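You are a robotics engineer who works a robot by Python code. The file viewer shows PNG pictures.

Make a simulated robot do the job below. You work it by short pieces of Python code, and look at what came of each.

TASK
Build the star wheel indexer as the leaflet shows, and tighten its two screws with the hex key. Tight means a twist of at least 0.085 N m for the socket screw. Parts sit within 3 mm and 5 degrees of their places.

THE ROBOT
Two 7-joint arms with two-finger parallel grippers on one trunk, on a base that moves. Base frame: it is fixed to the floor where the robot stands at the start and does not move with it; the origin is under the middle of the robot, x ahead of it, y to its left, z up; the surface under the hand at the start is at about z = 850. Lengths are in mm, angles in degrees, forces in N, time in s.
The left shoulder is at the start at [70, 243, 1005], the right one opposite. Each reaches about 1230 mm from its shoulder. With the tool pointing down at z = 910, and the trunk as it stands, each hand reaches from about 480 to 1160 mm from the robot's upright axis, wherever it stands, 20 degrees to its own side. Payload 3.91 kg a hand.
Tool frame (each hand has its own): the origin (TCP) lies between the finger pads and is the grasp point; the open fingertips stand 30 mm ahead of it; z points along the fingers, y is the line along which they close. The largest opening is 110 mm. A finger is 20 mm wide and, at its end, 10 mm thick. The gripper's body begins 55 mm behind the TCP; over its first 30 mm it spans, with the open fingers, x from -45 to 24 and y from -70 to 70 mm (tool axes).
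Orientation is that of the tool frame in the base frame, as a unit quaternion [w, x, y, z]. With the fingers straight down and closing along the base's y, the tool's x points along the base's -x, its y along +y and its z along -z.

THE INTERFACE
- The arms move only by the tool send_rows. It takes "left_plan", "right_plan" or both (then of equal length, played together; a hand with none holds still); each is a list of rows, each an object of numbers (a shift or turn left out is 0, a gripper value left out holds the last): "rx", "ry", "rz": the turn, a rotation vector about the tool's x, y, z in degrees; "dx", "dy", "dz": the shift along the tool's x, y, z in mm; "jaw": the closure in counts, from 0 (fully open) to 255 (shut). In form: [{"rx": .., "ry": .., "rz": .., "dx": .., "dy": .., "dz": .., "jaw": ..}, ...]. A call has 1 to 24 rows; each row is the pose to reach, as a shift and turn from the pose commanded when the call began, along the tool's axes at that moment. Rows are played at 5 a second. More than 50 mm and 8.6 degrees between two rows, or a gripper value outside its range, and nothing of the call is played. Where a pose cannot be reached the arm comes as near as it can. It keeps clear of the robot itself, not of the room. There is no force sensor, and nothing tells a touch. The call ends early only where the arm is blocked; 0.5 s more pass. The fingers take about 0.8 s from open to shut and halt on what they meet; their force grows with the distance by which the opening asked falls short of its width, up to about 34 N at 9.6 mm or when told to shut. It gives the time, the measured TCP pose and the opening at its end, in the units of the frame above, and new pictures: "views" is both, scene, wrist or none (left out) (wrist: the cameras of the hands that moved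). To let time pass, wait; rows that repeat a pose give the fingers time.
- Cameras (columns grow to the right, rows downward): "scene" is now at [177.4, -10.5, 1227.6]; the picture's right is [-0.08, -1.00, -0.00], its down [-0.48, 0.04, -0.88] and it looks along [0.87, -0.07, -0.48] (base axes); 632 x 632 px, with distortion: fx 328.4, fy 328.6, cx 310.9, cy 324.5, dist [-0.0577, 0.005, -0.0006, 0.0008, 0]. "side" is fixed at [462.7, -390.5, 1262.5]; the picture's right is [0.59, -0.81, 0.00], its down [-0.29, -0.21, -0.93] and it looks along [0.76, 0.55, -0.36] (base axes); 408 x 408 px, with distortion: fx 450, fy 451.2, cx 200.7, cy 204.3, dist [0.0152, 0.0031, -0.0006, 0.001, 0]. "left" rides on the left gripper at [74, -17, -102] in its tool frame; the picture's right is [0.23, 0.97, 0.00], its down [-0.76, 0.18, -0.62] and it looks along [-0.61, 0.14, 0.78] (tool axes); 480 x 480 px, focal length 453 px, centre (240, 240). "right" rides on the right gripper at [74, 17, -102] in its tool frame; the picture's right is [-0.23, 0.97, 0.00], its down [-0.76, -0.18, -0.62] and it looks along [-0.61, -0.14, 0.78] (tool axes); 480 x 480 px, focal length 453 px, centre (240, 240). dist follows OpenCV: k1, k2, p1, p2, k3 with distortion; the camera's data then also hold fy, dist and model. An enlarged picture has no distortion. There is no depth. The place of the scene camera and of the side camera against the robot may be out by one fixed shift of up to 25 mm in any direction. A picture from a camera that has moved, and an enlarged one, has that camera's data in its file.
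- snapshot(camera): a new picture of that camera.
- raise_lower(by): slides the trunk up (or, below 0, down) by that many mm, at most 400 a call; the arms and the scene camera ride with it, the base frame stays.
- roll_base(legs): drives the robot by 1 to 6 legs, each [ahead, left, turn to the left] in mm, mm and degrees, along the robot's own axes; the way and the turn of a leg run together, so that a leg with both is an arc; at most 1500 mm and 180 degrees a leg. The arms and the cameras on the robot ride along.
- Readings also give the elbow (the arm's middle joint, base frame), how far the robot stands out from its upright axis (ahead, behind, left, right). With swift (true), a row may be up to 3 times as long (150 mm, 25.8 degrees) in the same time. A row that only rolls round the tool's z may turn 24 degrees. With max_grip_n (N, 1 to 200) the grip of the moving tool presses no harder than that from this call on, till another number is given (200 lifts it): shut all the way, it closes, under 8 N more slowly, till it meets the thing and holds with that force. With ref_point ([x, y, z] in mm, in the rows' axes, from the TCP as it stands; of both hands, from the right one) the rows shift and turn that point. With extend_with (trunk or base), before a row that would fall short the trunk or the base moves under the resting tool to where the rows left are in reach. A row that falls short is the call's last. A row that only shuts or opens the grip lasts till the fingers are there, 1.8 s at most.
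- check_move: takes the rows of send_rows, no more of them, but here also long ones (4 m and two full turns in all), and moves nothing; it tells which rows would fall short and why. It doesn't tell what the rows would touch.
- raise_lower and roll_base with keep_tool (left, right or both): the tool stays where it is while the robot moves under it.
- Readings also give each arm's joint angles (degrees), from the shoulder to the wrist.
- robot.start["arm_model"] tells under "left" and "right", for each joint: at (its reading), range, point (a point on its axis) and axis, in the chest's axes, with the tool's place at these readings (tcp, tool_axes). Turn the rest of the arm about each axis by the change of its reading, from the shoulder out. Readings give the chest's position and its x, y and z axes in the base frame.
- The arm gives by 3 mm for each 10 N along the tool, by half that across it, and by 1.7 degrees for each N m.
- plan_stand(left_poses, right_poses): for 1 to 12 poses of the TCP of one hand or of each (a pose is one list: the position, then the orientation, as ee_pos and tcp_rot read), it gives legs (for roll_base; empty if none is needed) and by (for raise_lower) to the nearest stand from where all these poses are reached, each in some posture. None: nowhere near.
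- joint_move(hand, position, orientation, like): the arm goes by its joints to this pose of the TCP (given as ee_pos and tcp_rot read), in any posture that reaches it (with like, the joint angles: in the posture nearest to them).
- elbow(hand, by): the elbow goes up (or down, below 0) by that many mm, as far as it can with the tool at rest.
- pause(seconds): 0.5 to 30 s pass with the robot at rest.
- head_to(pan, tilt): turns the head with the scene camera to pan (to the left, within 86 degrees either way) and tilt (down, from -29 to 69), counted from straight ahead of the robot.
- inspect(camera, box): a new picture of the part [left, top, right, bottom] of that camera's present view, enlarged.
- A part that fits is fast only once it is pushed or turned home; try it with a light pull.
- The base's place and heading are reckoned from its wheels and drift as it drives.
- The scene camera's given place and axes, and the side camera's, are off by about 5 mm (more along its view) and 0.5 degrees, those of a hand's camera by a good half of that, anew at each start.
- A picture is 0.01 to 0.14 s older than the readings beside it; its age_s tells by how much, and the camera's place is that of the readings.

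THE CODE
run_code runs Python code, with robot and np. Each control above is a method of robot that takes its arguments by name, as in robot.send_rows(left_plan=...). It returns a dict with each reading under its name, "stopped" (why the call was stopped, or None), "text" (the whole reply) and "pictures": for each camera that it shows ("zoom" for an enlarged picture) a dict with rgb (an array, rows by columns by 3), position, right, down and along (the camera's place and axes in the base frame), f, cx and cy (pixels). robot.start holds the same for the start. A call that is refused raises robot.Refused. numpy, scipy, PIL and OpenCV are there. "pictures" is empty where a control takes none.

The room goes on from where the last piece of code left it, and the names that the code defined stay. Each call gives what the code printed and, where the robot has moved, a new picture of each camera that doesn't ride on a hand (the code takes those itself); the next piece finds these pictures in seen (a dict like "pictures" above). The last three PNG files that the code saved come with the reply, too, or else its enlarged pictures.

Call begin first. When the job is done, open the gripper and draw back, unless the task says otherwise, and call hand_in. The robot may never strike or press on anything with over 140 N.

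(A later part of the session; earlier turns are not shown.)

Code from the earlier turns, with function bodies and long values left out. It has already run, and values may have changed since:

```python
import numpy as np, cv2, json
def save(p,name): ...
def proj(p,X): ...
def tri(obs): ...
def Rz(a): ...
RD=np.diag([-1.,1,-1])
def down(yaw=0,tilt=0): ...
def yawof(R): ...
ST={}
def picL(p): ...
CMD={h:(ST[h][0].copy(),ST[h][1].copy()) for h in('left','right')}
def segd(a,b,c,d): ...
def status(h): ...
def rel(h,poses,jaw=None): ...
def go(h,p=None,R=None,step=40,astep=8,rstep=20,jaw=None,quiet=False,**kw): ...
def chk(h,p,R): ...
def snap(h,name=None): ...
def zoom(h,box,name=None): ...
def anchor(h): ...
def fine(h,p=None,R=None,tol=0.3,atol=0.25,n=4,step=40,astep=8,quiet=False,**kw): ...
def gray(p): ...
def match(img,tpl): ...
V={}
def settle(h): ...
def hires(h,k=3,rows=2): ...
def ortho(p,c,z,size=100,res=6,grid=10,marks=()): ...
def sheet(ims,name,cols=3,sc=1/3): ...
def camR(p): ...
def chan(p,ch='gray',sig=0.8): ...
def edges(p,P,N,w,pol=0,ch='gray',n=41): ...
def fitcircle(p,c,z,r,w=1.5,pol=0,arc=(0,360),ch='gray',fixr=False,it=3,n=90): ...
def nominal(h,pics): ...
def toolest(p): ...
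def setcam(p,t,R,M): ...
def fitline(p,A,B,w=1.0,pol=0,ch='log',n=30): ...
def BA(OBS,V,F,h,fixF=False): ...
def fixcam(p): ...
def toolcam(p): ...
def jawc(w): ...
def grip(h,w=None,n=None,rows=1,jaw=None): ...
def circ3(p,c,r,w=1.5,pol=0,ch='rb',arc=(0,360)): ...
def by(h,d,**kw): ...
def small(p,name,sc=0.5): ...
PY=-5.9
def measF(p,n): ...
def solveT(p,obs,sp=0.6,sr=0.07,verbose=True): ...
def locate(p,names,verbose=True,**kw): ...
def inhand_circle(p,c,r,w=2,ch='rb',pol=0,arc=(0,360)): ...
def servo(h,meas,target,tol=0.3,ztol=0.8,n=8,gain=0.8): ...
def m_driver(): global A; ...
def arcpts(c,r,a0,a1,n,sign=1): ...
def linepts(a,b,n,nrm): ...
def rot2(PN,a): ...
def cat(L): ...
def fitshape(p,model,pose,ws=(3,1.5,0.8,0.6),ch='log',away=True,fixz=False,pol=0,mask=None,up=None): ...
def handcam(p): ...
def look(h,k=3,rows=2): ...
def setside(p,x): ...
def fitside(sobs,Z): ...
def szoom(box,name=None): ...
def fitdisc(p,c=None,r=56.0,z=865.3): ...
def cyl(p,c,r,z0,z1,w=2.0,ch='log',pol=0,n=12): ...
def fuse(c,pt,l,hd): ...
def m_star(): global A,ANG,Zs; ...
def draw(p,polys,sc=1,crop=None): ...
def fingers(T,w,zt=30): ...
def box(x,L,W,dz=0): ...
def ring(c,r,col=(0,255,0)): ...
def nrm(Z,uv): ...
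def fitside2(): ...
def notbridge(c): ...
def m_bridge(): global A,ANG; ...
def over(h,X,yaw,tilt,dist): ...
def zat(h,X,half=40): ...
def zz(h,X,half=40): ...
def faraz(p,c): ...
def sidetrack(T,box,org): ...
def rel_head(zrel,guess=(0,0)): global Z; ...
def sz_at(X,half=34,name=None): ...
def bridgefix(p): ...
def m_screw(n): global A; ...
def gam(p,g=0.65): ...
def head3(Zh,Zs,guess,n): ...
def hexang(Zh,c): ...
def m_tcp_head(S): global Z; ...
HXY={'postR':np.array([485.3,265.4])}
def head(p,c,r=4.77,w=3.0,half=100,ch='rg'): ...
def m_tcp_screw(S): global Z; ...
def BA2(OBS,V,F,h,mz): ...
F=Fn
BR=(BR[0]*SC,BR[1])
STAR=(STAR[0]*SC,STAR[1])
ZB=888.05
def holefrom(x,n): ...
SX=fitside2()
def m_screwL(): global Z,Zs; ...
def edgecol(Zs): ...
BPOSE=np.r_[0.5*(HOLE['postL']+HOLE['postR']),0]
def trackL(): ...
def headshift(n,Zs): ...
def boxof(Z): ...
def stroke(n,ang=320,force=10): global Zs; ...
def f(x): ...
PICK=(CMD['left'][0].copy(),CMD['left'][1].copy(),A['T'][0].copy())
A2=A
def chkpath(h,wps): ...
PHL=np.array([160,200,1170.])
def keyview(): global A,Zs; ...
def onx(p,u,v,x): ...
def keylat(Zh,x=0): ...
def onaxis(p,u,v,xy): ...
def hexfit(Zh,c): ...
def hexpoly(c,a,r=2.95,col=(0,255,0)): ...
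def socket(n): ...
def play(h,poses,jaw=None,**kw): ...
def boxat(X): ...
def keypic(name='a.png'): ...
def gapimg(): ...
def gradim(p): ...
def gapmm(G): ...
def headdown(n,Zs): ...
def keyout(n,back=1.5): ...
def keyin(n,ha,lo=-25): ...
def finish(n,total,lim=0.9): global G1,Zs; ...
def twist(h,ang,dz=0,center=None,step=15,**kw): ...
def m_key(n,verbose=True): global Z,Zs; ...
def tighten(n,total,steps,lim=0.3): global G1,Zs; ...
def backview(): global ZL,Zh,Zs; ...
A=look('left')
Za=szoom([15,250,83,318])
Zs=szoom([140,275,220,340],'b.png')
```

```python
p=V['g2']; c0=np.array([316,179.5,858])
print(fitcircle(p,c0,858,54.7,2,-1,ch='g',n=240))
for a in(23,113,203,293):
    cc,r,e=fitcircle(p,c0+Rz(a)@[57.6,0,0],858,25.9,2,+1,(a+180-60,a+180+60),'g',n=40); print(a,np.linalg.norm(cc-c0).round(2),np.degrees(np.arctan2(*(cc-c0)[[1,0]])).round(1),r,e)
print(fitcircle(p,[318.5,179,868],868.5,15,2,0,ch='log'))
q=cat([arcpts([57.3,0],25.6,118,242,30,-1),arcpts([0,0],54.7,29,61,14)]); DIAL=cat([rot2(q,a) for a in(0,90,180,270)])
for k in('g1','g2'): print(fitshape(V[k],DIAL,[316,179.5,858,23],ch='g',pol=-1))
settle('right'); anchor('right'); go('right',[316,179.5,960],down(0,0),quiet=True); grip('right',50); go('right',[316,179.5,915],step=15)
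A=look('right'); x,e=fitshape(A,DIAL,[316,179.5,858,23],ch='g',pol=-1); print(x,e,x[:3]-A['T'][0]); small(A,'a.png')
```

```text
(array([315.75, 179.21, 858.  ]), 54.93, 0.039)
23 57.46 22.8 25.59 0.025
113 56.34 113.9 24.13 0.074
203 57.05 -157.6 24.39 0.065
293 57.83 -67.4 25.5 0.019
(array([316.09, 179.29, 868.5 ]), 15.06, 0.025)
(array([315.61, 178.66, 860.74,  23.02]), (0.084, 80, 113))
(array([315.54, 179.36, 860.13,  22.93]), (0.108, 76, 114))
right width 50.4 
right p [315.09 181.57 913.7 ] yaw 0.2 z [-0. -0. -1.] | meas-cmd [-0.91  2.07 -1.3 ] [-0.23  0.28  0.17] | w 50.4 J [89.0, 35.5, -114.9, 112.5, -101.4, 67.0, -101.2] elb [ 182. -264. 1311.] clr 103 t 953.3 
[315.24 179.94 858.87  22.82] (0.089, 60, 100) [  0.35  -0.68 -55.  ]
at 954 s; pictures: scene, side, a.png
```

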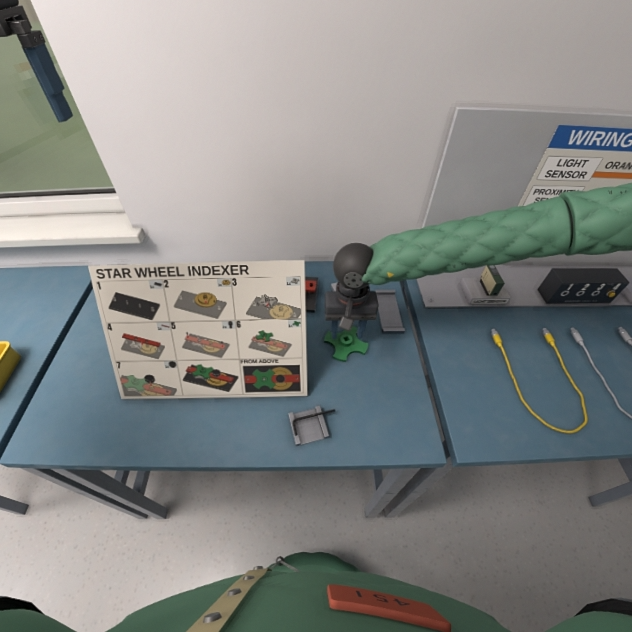

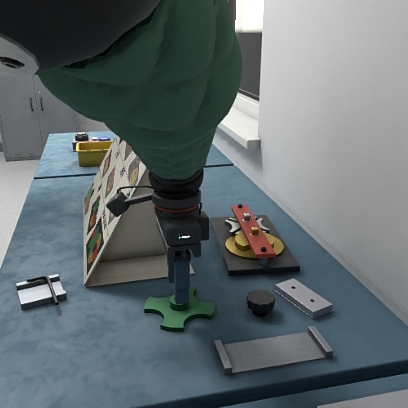

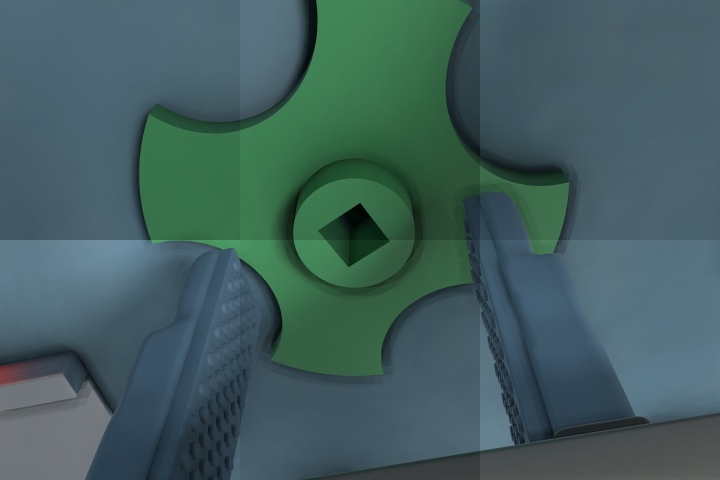

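```python
q=cat([arcpts([57.65,0],25.55,118,242,30,-1),arcpts([0,0],54.93,29,61,14)]); DIAL=cat([rot2(q,a) for a in(0,90,180,270)])
for p in(V['g1'],V['g2'],A): print(fitshape(p,DIAL,[316,179.5,858,23],ch='g',pol=-1))
x,e=fitshape(A,DIAL,[316,179.5,858,23],ch='g',pol=-1); d=x[:3]-A['T'][0]
by('right',[d[0],d[1],d[2]+34.5],step=8)
A=look('right'); x,e=fitshape(A,DIAL,x,ch='g',pol=-1); d=x[:3]-A['T'][0]; print(x,e,d)
if np.linalg.norm(d[:2])>0.8: by('right',[d[0],d[1],0]); A=look('right'); x,e=fitshape(A,DIAL,x,ch='g',pol=-1); print(x,e,x[:3]-A['T'][0])
grip('right',33,n=10); grip('right',0,n=10,rows=4); grip('right',0,n=200,rows=2)
by('right',[0,0,12],step=6,quiet=True); by('right',[15,-15,80],step=20)
A=look('right'); HDL,e=fitshape(handcam(A),DIAL,[0,0,-34.5,23],ch='g',pol=-1); print(HDL,e); small(A,'a.png')
```

```text
(array([315.82, 178.73, 858.8 ,  23.03]), (0.046, 108, 113))
(array([315.69, 179.27, 858.36,  22.93]), (0.051, 113, 116))
(array([315.53, 179.75, 857.86,  22.8 ]), (0.043, 99, 100))
right p [316.02 178.25 891.2 ] yaw 0.3 z [-0. -0. -1.] | meas-cmd [-0.63 -0.38 -2.3 ] [-0.19  0.17  0.28] | w 50.4 J [87.8, 35.0, -115.9, 111.3, -102.7, 65.6, -101.3] elb [ 185. -260. 1302.] clr 112 t 954.8 
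[316.09 179.81 857.29  22.82] (0.042, 88, 91) [  0.31   0.37 -35.02]
right width 35.5 
right width 29.1 
right width 28.2 
right p [330.08 163.72 983.5 ] yaw 0.2 z [-0.  0. -1.] | meas-cmd [-1.57  0.08 -2.  ] [0.03 0.25 0.17] | w 28.2 J [94.6, 38.1, -113.1, 114.3, -95.4, 69.9, -104.5] elb [ 166. -286. 1355.] clr 134 t 961.4 
[  0.24  -0.1  -35.66  22.4 ] (0.053, 68, 85)
at 962 s; pictures: scene, side, a.png
```

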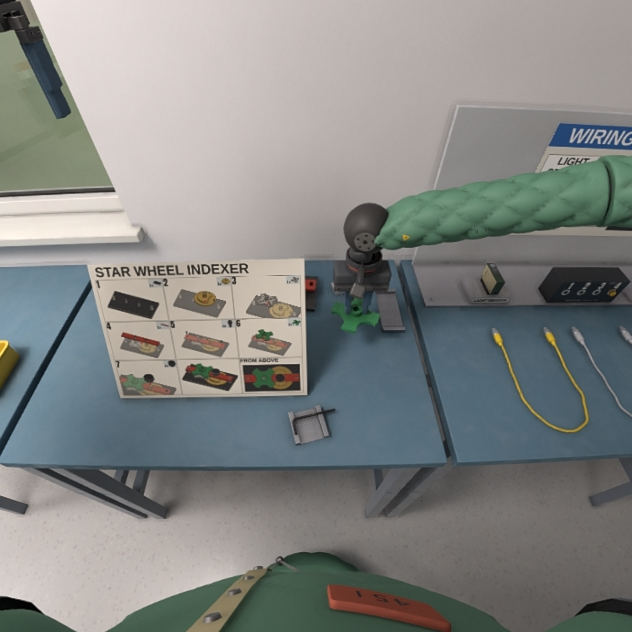

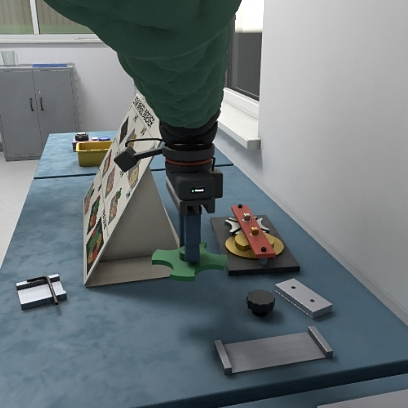

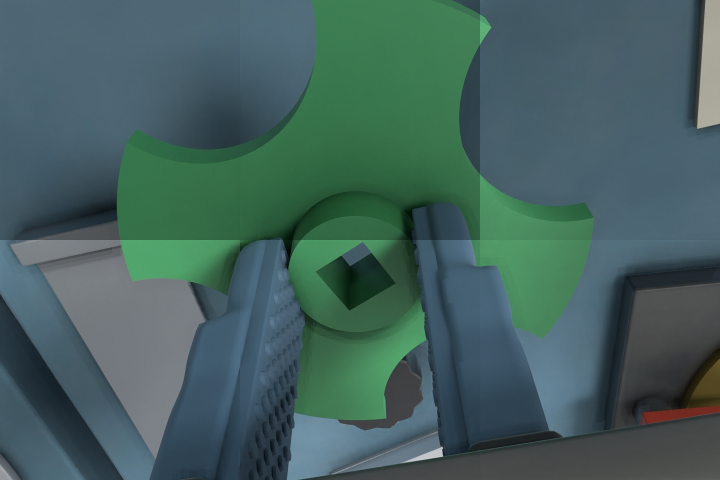

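```python
go('right',[480,160,1000],down(-10,0),quiet=True); go('right',[560,330,1010],down(-28.2,0))
A=look('right'); small(A,'a.png')
```

```text
right p [ 557.27  328.14 1009.8 ] yaw -28.0 z [-0.  0. -1.] | meas-cmd [-2.73 -1.86 -0.2 ] [0.1  0.13 0.22] | w 28.2 J [91.5, 13.3, -106.7, 73.0, -84.0, 74.4, -93.8] elb [ 263.  -66. 1336.] clr 219 t 964.9
at 965 s; pictures: scene, side, a.png
```

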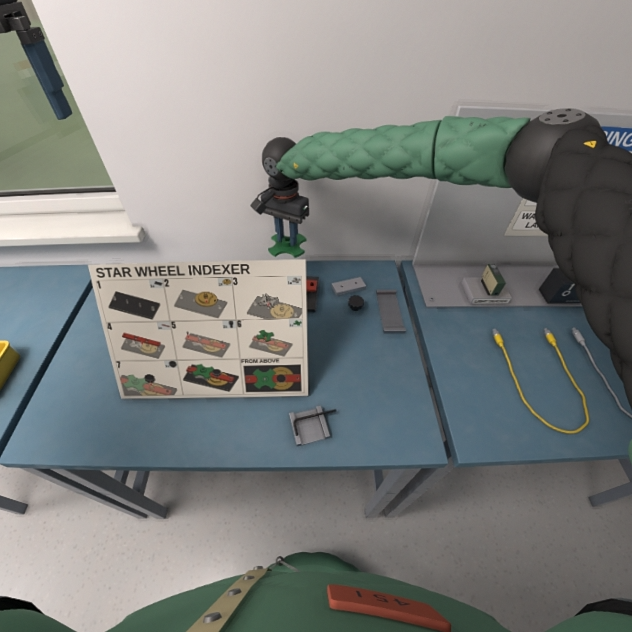

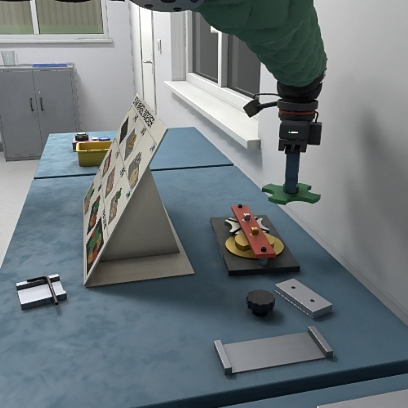

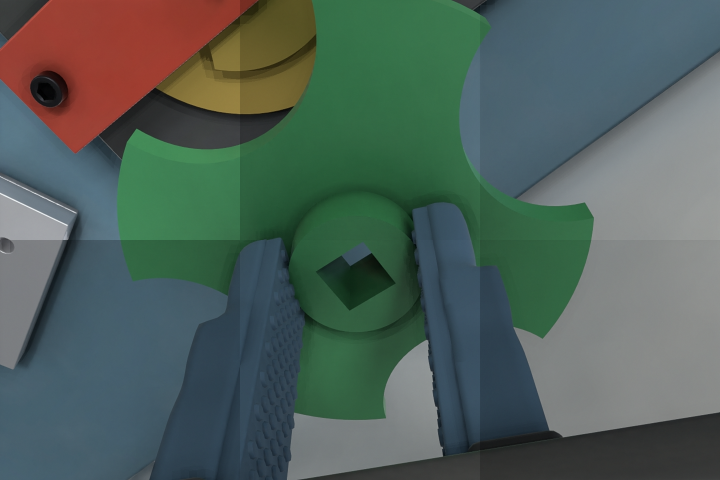

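```python
go('right',[F['pinL'][0],F['pinL'][1],985],quiet=True); go('right',[F['pinL'][0],F['pinL'][1],956],step=12)
A=look('right'); 
def notdial(t,R,H):
    c=t+R@RD@H[:3]; ang=H[3]+yawof(R)
    def m(P):
        o=A['position']; ok=np.ones(len(P),bool)
        for dz in(0,-8):
            Q=(o+(P-o)*((c[2]+dz-o[2])/(P[:,2]-o[2]))[:,None]-c)@Rz(ang); r=np.linalg.norm(Q[:,:2],axis=1)
            cut=np.min([np.linalg.norm(Q[:,:2]-Rz(a)[:2,0]*57.65,axis=1) for a in(0,90,180,270)],0)
            ok&=(r>57)|(cut<23.5)
        return ok
    return m
t,R=A['T']; mk=notdial(t,R,HDL)
x,e=fitshape(A,BR,BPOSE,ws=(2.5,1.2,0.6),ch='rg',pol=-1,mask=mk); print('bridge',x,e,BPOSE)
s,e=fitshape(A,STAR,[*F['pinL'][:2],876,PY],mask=mk,away=True); print('star',s,e)
hd=head(A,np.r_[HXY['postL'],894.2]); print('head',hd,HXY['postL'])
small(A,'a.png'); Zs=szoom([216,190,284,258],'b.png')
```

```text
right p [498.14 404.93 955.8 ] yaw -28.0 z [-0. -0. -1.] | meas-cmd [-1.29  1.41 -0.2 ] [-0.01  0.11  0.22] | w 28.2 J [89.5, 8.3, -109.4, 76.2, -86.0, 70.6, -85.2] elb [ 264.  -19. 1318.] clr 146 t 968.1 
bridge [496.14 369.51 890.07  84.35] (0.097, 51, 77) [495.54 368.7  888.05  84.12]
star [497.74 432.45 879.06  58.46] (0.238, 18, 45)
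head (array([507.26, 473.47, 894.2 ]), 0.061) [506.65 473.36]
at 969 s; pictures: scene, side, a.png, b.png
```

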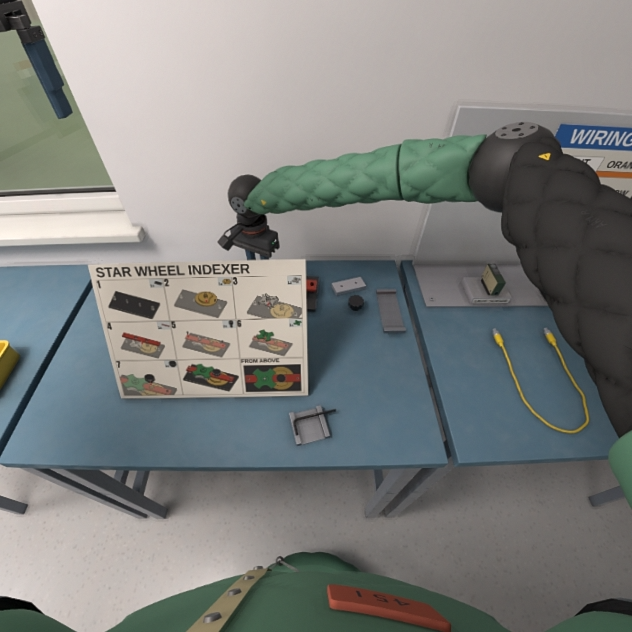

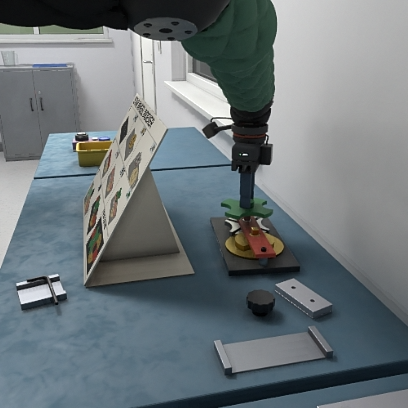

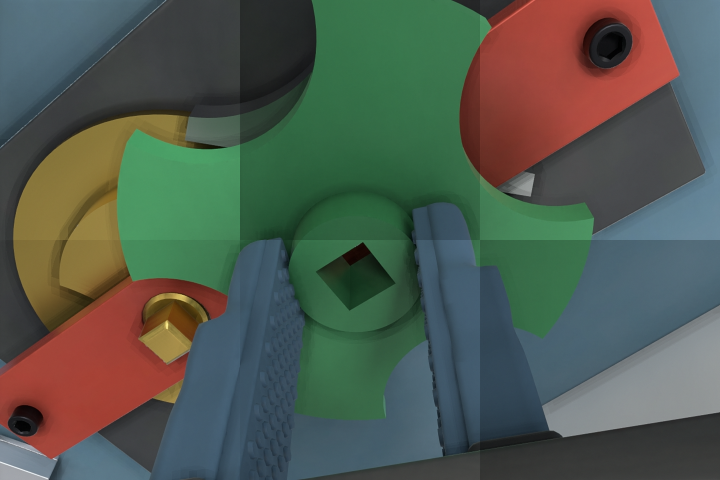

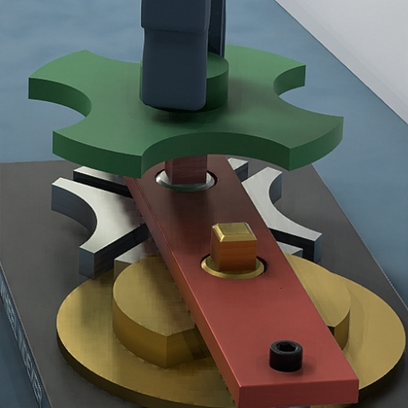

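```python
import inspect
h='right'
status(h)
A=look(h)
small(gam(A),'a.png',0.7)
S=szoom([216,190,284,258]); save(gam(S),'s.png')
```

```text
right p [498.   404.94 955.7 ] yaw -28.0 z [-0. -0. -1.] | meas-cmd [-1.43  1.42 -0.3 ] [-0.01  0.11  0.22] | w 28.2 J [89.5, 8.3, -109.4, 76.2, -86.0, 70.6, -85.3] elb [ 264.  -19. 1318.] clr 146 t 968.6
at 969 s; pictures: scene, side, a.png, s.png
```

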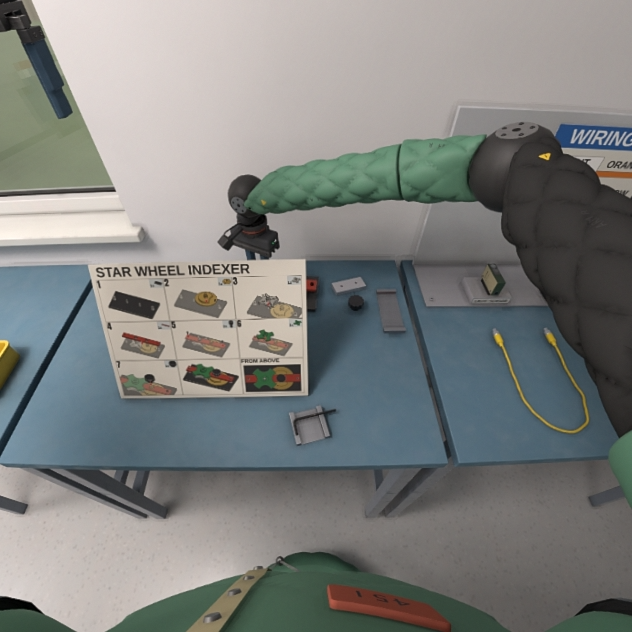

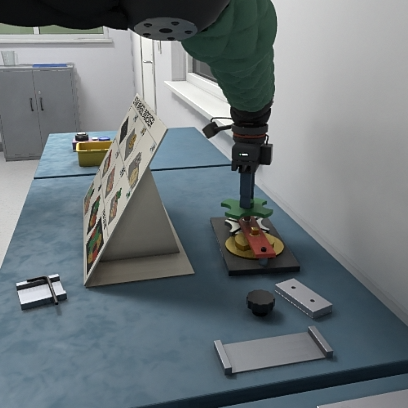

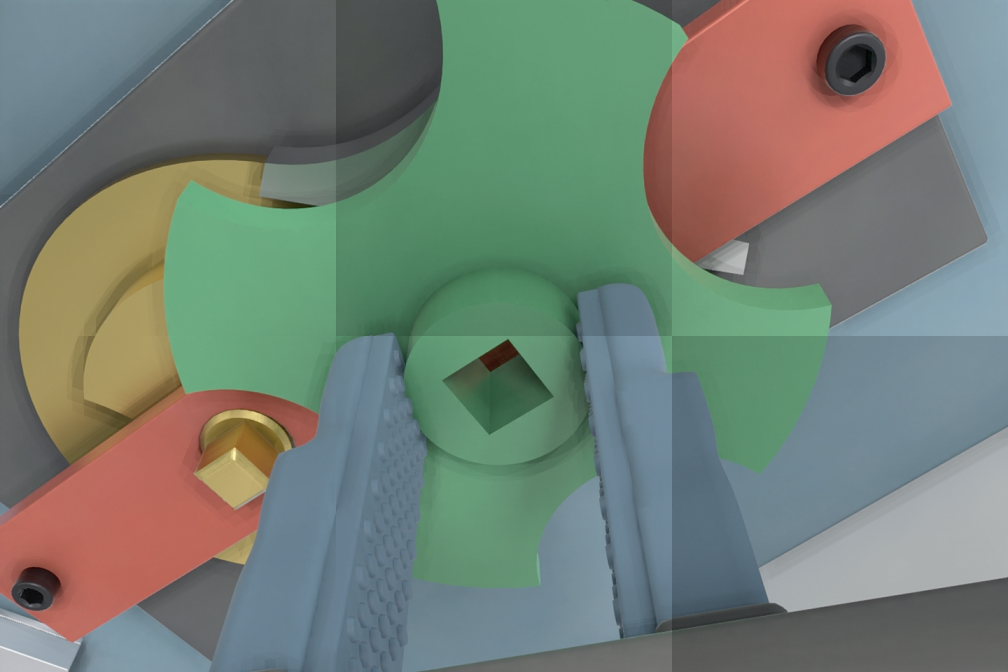

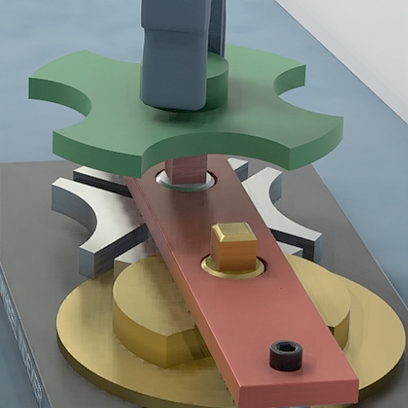

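```python
def dialmeas(verbose=True):
    global A,HDL
    A=look(h); t,R=A['T']
    q=handcam(A)
    x,e=fitshape(q,DIAL,HDL,ws=(1.2,0.8,0.6),ch='g',pol=-1,fixz=True)
    yw=yawof(R)
    # hand frame -> world
    c=t+R@RD.T@x[:3]
    hl,el=head(A,np.r_[HXY['postL'],894.1]); hr,er=head(A,np.r_[HXY['postR'],894.1])
    dl=hl[:2]-HXY['postL']; dr=hr[:2]-HXY['postR']
    d=dl*2/3+dr/3
    ang=np.degrees(np.arctan2(*(hl-hr)[[0,1]]))
    if verbose: print('inhand',x,e,'T',t,'yaw %.2f'%yw,'dl',dl,el,'dr',dr,er,'line ang %.2f'%-ang,'len %.2f'%np.linalg.norm((hl-hr)[:2]),'dial ang %.2f'%(x[3]+yw))
    return np.r_[c[:2]-d,t[2]]
print(dialmeas(), F['pinL'])
go(h,[500.2,403.0,948],step=5)
print(dialmeas(), F['pinL'])
small(gam(A),'a.png',0.7)
S=szoom([216,190,284,258]); save(gam(S),'s.png')
```

```text
inhand [  0.31  -0.15 -35.66  22.07] (0.056, 76, 85) T [497.88 404.1  955.56] yaw -27.95 dl [0.68 0.17] 0.052 dr [ 0.39 -0.1 ] 0.095 line ang -5.97 len 210.62 dial ang -5.88
[497.41 403.73 955.56] [499.43 403.52 883.42]
right p [498.55 403.56 947.7 ] yaw -28.0 z [-0. -0. -1.] | meas-cmd [-1.65  0.56 -0.3 ] [-0.01  0.11  0.22] | w 28.2 J [88.9, 8.1, -109.6, 75.7, -86.4, 70.2, -85.4] elb [ 266.  -20. 1311.] clr 142 t 970.4 
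inhand [  0.29  -0.13 -35.66  22.1 ] (0.055, 77, 85) T [497.99 403.23 947.29] yaw -27.97 dl [ 0.3  -0.82] 0.049 dr [ 0.1  -1.78] 0.06 line ang -5.92 len 211.31 dial ang -5.87
[497.87 404.13 947.29] [499.43 403.52 883.42]
at 971 s; pictures: scene, side, a.png, s.png
```

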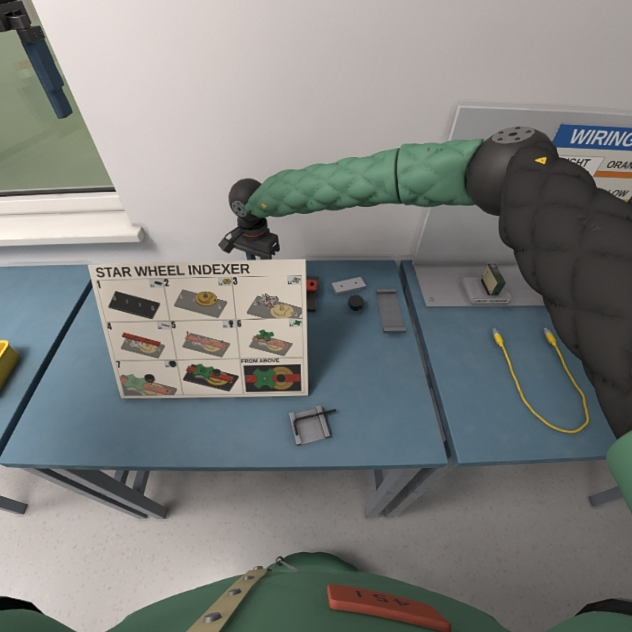

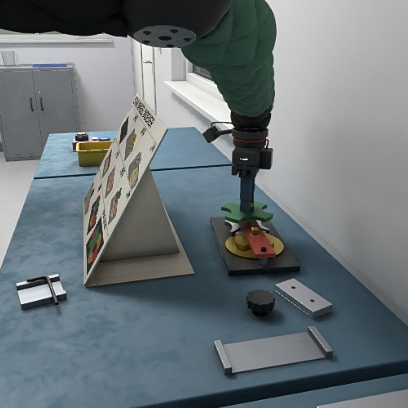

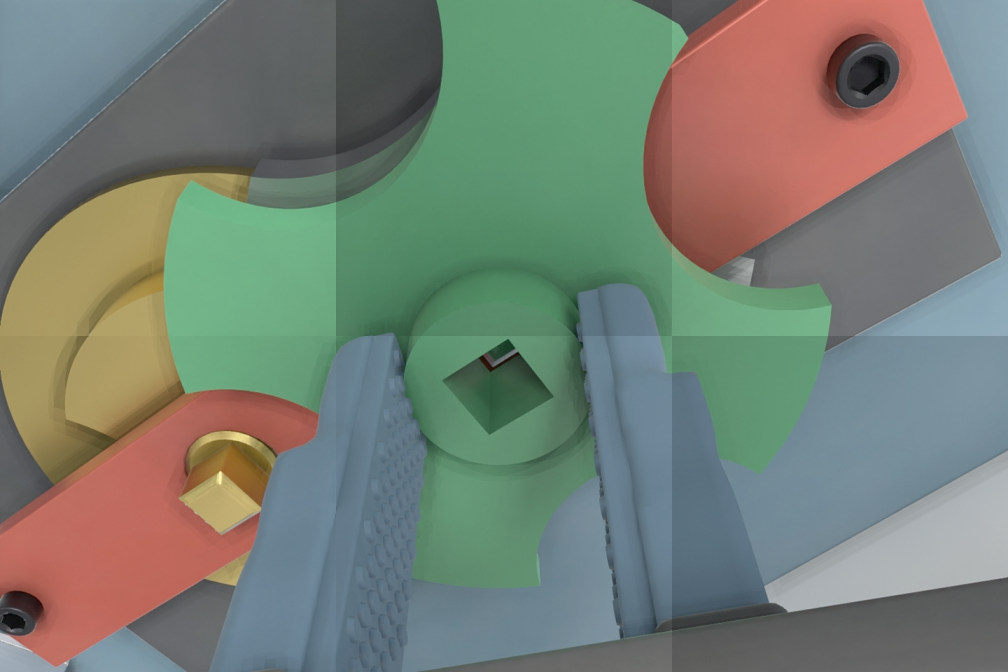

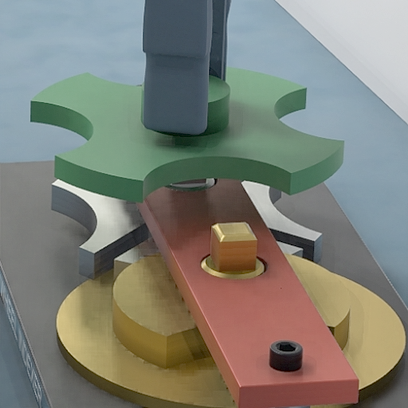

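```python
def dialmeas(verbose=True):
    global A,HDL
    A=look(h); t,R=A['T']
    q=handcam(A)
    x,e=fitshape(q,DIAL,HDL,ws=(1.2,0.8,0.6),ch='g',pol=-1,fixz=True)
    yw=yawof(R); c=t+R@RD.T@x[:3]
    hl,el=head(A,np.r_[HXY['postL'],894.1]); hr,er=head(A,np.r_[HXY['postR'],894.1])
    o=A['position']; s=np.linalg.norm(HXY['postL']-HXY['postR'])/np.linalg.norm((hl-hr)[:2])
    HL=o+(hl-o)*s; HR=o+(hr-o)*s
    d=(HL-np.r_[HXY['postL'],894.1])*2/3+(HR-np.r_[HXY['postR'],894.1])/3
    d1=hl-np.r_[HXY['postL'],894.1]
    ang=np.degrees(np.arctan2(*(hl-hr)[[0,1]]))
    if verbose: print('inhand',x,'T',t,'yaw %.2f'%yw,'d',d,el,er,'leftonly',c[:2]-d1[:2],'line ang %.2f'%-ang,'dial ang %.2f'%(x[3]+yw))
    return np.r_[c[:2]-d[:2],t[2]-d[2]]
tg=np.r_[F['pinL'][:2],947]
c=servo(h,dialmeas,tg,tol=0.35,ztol=1.5,n=5)
small(gam(A),'a.png',0.7)
S=szoom([216,190,284,258]); save(gam(S),'s.png')
```

```text
inhand [  0.29  -0.14 -35.66  22.09] T [497.96 403.2  947.29] yaw -27.97 d [-0.   -0.95  0.74] 0.057 0.073 leftonly [497.71 403.82] line ang -5.93 dial ang -5.88
0 at [498.07 403.89 946.55] err [ 1.36 -0.37  0.45] cmd [500.2 403.  948. ]
inhand [  0.29  -0.15 -35.66  22.08] T [499.42 402.91 947.06] yaw -27.99 d [ 0.27 -1.36  0.52] 0.057 0.042 leftonly [499.   403.94] line ang -5.93 dial ang -5.92
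1 at [499.26 403.99 946.54] err [ 0.16 -0.47  0.46] cmd [501.29 402.7  948.  ]
inhand [  0.31  -0.15 -35.66  22.06] T [499.04 403.11 946.77] yaw -27.99 d [ 0.19 -0.78  0.16] 0.057 0.074 leftonly [498.87 403.58] line ang -5.92 dial ang -5.93
2 at [498.97 403.6  946.61] err [ 0.46 -0.08  0.39] cmd [501.42 402.32 948.  ]
inhand [  0.3   -0.15 -35.66  22.07] T [499.9  403.11 945.99] yaw -28.00 d [ 0.98 -0.7   0.19] 0.061 0.049 leftonly [498.92 403.51] line ang -5.95 dial ang -5.94
3 at [499.06 403.52 945.8 ] err [ 0.36 -0.01  1.2 ] cmd [501.79 402.26 948.  ]
inhand [  0.29  -0.14 -35.66  22.07] T [499.73 403.95 947.74] yaw -27.98 d [0.51 0.14 0.34] 0.05 0.087 leftonly [499.2  403.51] line ang -5.93 dial ang -5.91
4 at [499.37 403.54 947.4 ] err [ 0.05 -0.02 -0.4 ] cmd [502.08 402.26 948.96]
at 976 s; pictures: scene, side, a.png, s.png
```

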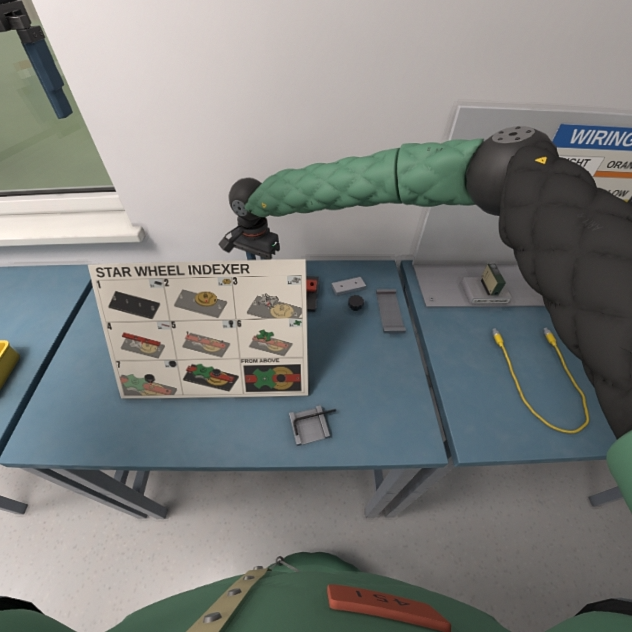

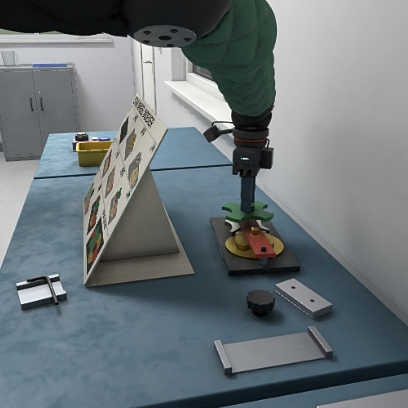

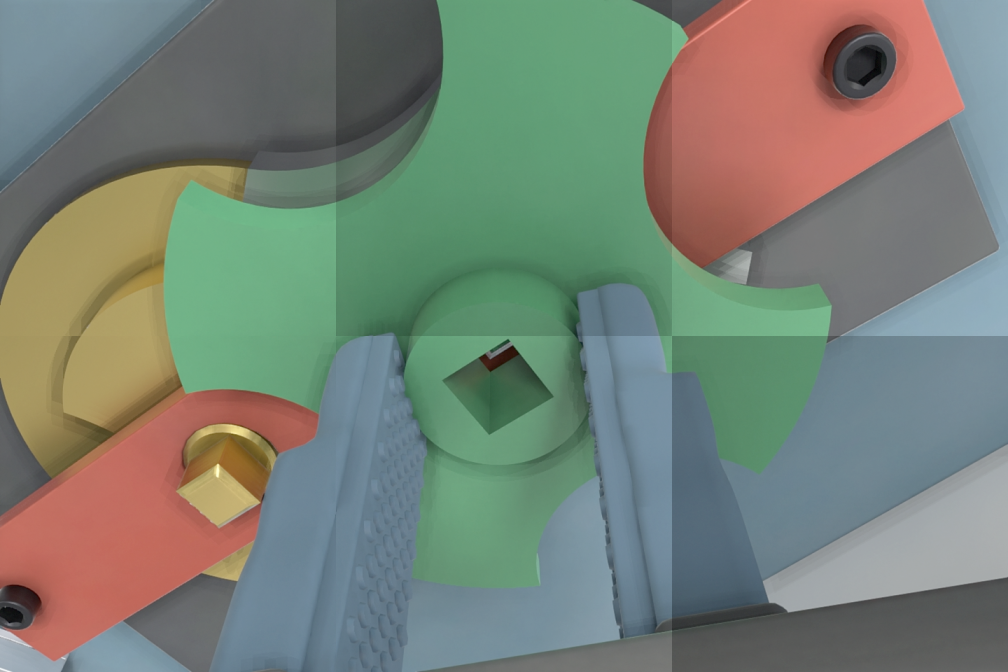

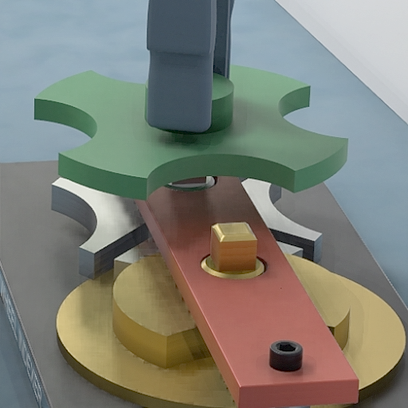

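```python
for z in [945.5,943,940.5]:
    p=CMD[h][0].copy(); p[2]=z
    go(h,p,step=3,quiet=True); c=dialmeas(); print('cmd',CMD[h][0],'at',c,'lag %.2f'%(c[2]-z), 'w',ST['r']['right_width'])
    if c[2]-z>1.5: break
small(gam(A),'a.png',0.7)
S=szoom([216,190,284,258]); save(gam(S),'s.png')
```

```text
inhand [  0.29  -0.12 -35.66  22.07] T [499.6  403.13 944.31] yaw -27.95 d [0.19 0.07 0.9 ] 0.059 0.035 leftonly [499.1  402.79] line ang -5.95 dial ang -5.88
cmd [502.08 402.26 945.5 ] at [499.55 402.89 943.41] lag -2.09 w 28.2
inhand [  0.27  -0.03 -35.66  22.1 ] T [500.26 403.14 942.81] yaw -27.96 d [0.78 0.41 1.17] 0.053 0.064 leftonly [499.05 402.56] line ang -5.93 dial ang -5.87
cmd [502.08 402.26 943.  ] at [499.6  402.69 941.63] lag -1.37 w 28.2
inhand [ -0.29   0.11 -35.66  21.92] T [500.9  403.44 939.39] yaw -27.91 d [ 0.84  0.61 -0.21] 0.051 0.049 leftonly [499.68 403.21] line ang -5.91 dial ang -5.99
cmd [502.08 402.26 940.5 ] at [499.6  403.18 939.59] lag -0.91 w 28.2
at 980 s; pictures: scene, side, a.png, s.png
```

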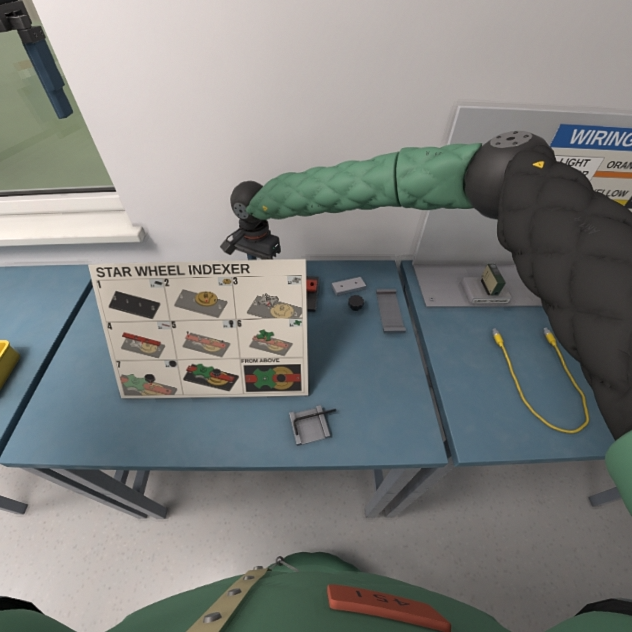

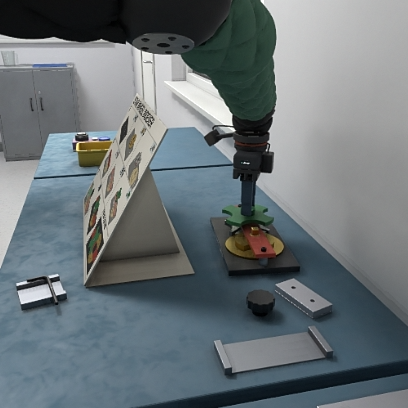

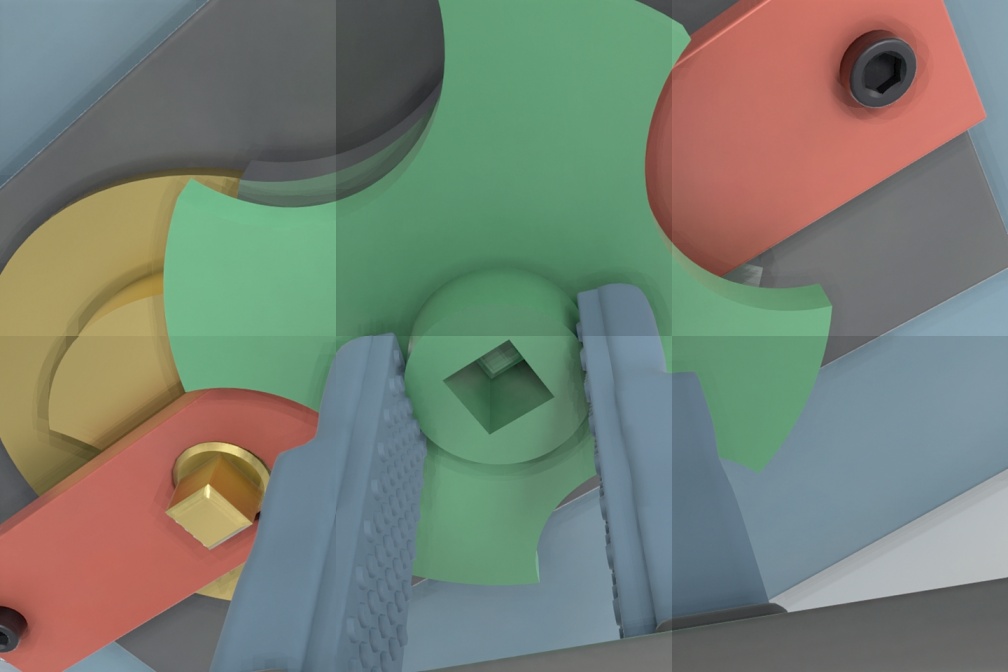

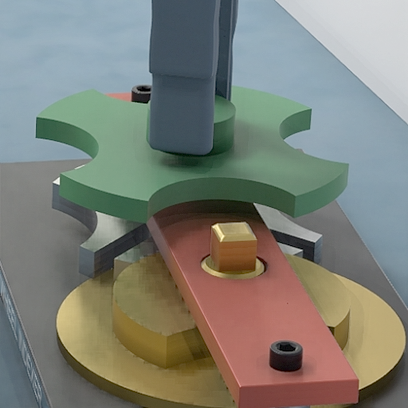

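```python
def dial2():
    global A
    A=look(h); t,R=A['T']; q=handcam(A)
    x,e=fitshape(q,DIAL,HDL,ws=(2,1.2,0.8,0.6),ch='g',pol=-1)
    hl,el=head(A,np.r_[HXY['postL'],894.1])
    print('inhand',x,e,'T',t,'yaw %.2f'%yawof(R),'dl',hl[:2]-HXY['postL'],'cmd',CMD[h][0],'w',ST['r']['right_width'])
    return t,x
for z in [938,935.5,933.5,931.5]:
    go(h,[500.7,402.8,z],step=3,quiet=True); t,x=dial2()
    if t[2]-z>1.5 or x[2]-HDL[2]>1.5: break
small(gam(A),'a.png',0.7)
S=szoom([216,190,284,258]); save(gam(S),'s.png')
```

```text
inhand [ -0.12   0.07 -35.82  21.94] (0.089, 67, 85) T [499.18 402.64 936.83] yaw -27.99 dl [ 0.89 -0.34] cmd [500.7 402.8 938. ] w 28.2
inhand [ -0.17   0.1  -35.8   21.97] (0.101, 66, 85) T [499.26 402.83 935.11] yaw -27.99 dl [ 1.29 -0.3 ] cmd [500.7 402.8 935.5] w 28.2
inhand [  0.12  -0.15 -35.8   21.9 ] (0.076, 72, 85) T [500.38 403.01 934.34] yaw -28.02 dl [ 2.21 -0.33] cmd [500.7 402.8 933.5] w 28.2
inhand [  0.15  -0.2  -35.78  21.95] (0.061, 77, 85) T [500.36 403.1  934.34] yaw -28.02 dl [ 2.05 -0.4 ] cmd [500.7 402.8 931.5] w 28.2
at 983 s; pictures: scene, side, a.png, s.png
```

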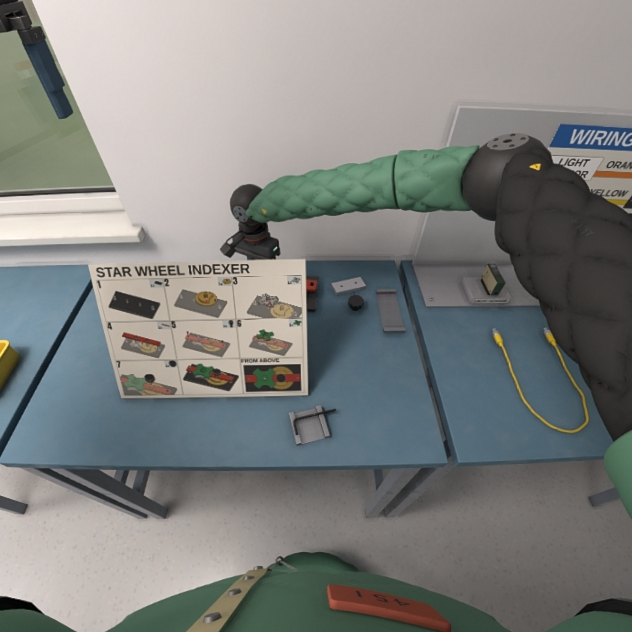

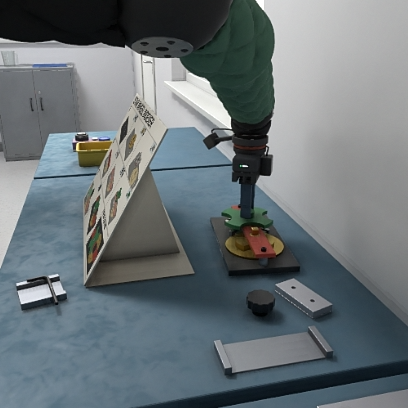

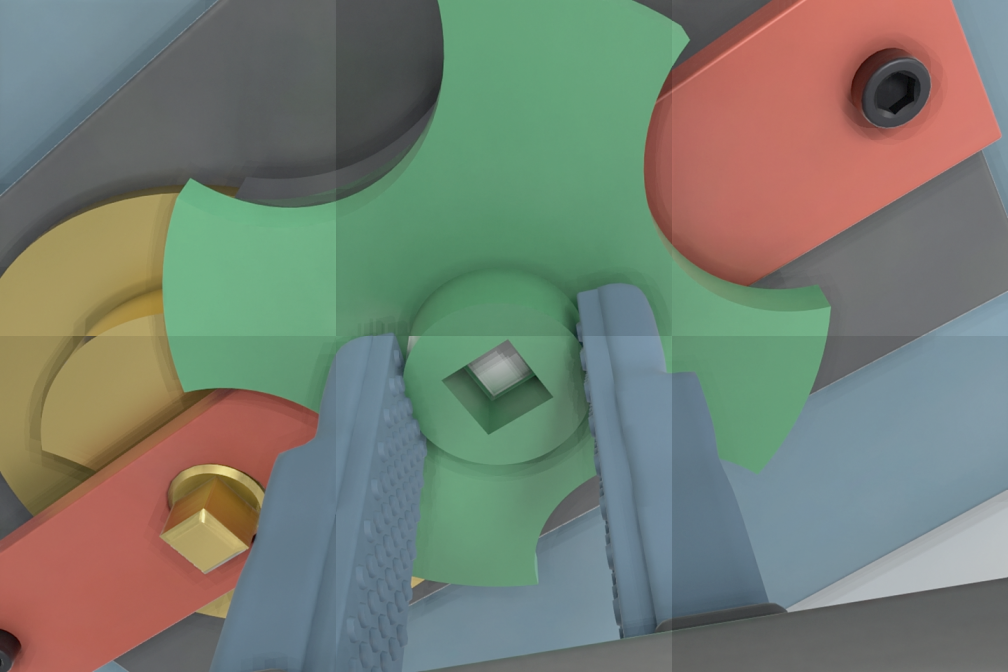

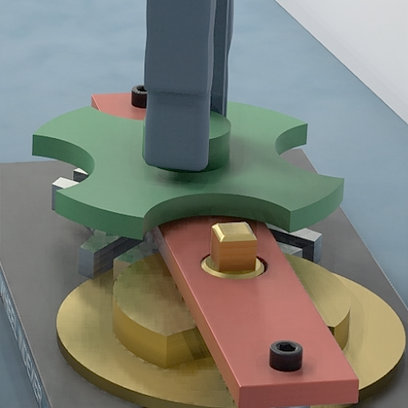

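```python
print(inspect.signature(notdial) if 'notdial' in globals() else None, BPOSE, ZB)
t,R=A['T']
x,e=fitshape(A,DIAL,np.r_[F['pinL'][:2],t[2]+HDL[2],-5.9],ws=(2,1.2,0.8,0.6),ch='g',pol=-1); print('dial',x,e)
DP=x.copy()
def vis(P):
    # not hidden by the dial (disc r=46 at its plate) nor by fingers
    o=A['position']; Q=o+(P-o)*((DP[2]-4-o[2])/(P[:,2]-o[2]))[:,None]
    uv=proj(A,P)
    return (np.linalg.norm(Q[:,:2]-DP[:2],axis=1)>50)&~((uv[:,0]>290)&(uv[:,0]<1100)&(uv[:,1]>470))
b,e=fitshape(A,BR,BPOSE,ws=(3,1.5,0.8,0.6),ch='rg',pol=-1,mask=vis); print('bridge',b,e)
Z=zz(h,np.r_[F['pinL'][:2],903],half=40); save(gam(Z),'z.png')
Z2=zz(h,np.r_[F['pinR'][:2],893],half=40); save(gam(Z2),'z2.png')
S=szoom([226,206,270,250]); save(gam(cv2.resize(S['rgb'],None,fx=2,fy=2,interpolation=cv2.INTER_CUBIC)),'s.png')
```

```text
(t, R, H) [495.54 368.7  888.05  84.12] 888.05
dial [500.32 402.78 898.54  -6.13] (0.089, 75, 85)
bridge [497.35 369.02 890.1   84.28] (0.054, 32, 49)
at 983 s; pictures: z.png, z2.png, s.png
```

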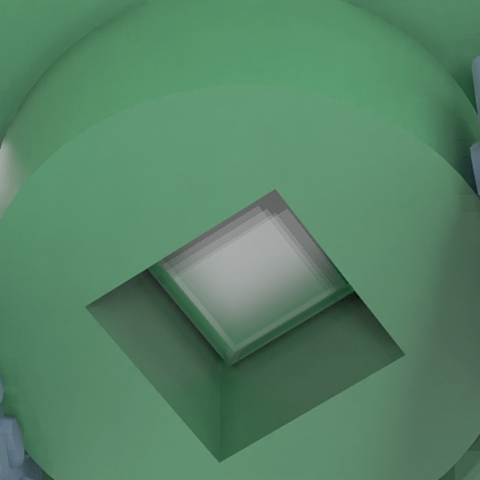

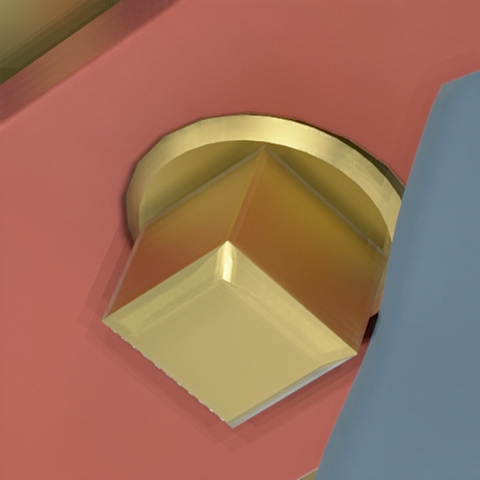

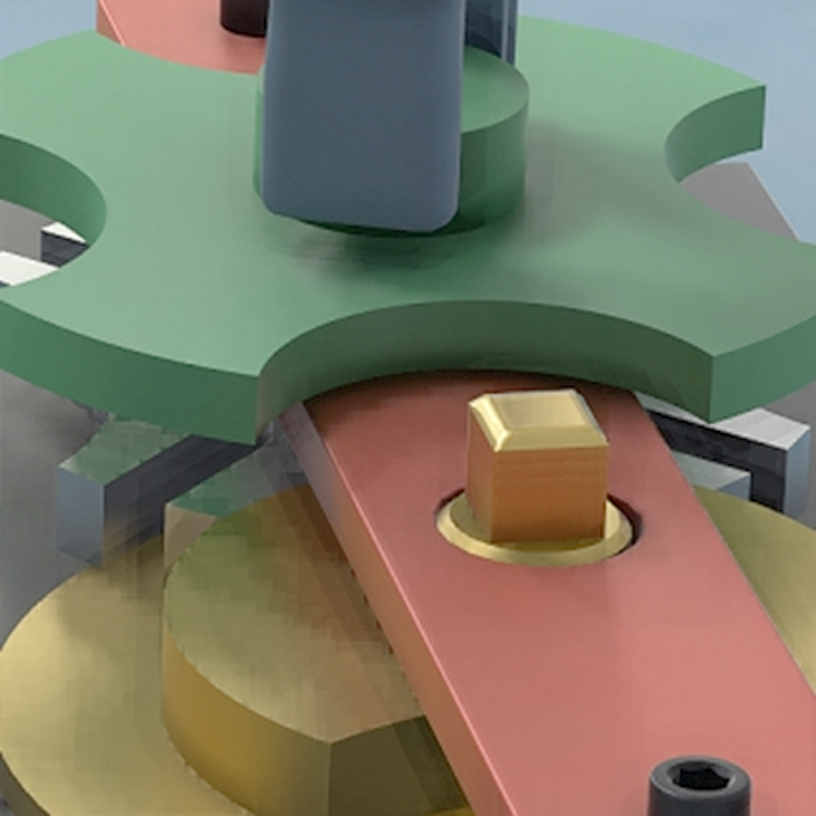

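```python
def rel_h():
    t,R=A['T']; global DP
    x,e=fitshape(A,DIAL,np.r_[F['pinL'][:2],t[2]+HDL[2],-5.9],ws=(2,1.2,0.8,0.6),ch='g',pol=-1); DP=x.copy()
    b,e2=fitshape(A,BR,BPOSE,ws=(3,1.5,0.8,0.6),ch='rg',pol=-1,mask=vis); print('dial',x,'bridge',b,e2,'dz %.2f'%(x[2]-b[2]))
S0=szoom([226,206,270,250])
for z in [929.5,928]:
    go(h,[500.7,402.8,z],step=2,quiet=True); t,x=dial2(); rel_h()
S1=szoom([226,206,270,250])
go(h,[500.5,402.9,933.5],step=2,quiet=True); t,x=dial2(); rel_h()
S2=szoom([226,206,270,250])
sheet([gam(S0),gam(S1),gam(S2)],'s.png',3,1)
```

```text
inhand [  0.17  -0.17 -35.59  21.89] (0.042, 80, 85) T [500.49 403.17 934.27] yaw -28.03 dl [ 2.18 -0.41] cmd [500.7 402.8 929.5] w 28.2
dial [500.48 402.85 898.63  -6.13] bridge [497.52 369.02 890.    84.27] (0.055, 34, 49) dz 8.63
inhand [  0.19  -0.12 -35.23  21.52] (0.057, 78, 84) T [500.52 403.19 933.84] yaw -27.95 dl [ 2.04 -0.42] cmd [500.7 402.8 928. ] w 28.1
dial [500.48 402.91 898.56  -6.42] bridge [497.43 369.02 889.97  84.3 ] (0.052, 33, 47) dz 8.59
inhand [  0.17  -0.16 -35.01  21.29] (0.058, 79, 84) T [499.44 403.22 934.06] yaw -27.96 dl [ 1.18 -0.61] cmd [500.5 402.9 933.5] w 28.1
dial [499.46 402.97 898.99  -6.67] bridge [496.85 368.76 890.42  84.01] (0.057, 35, 48) dz 8.57
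at 986 s; pictures: scene, side, s.png
```

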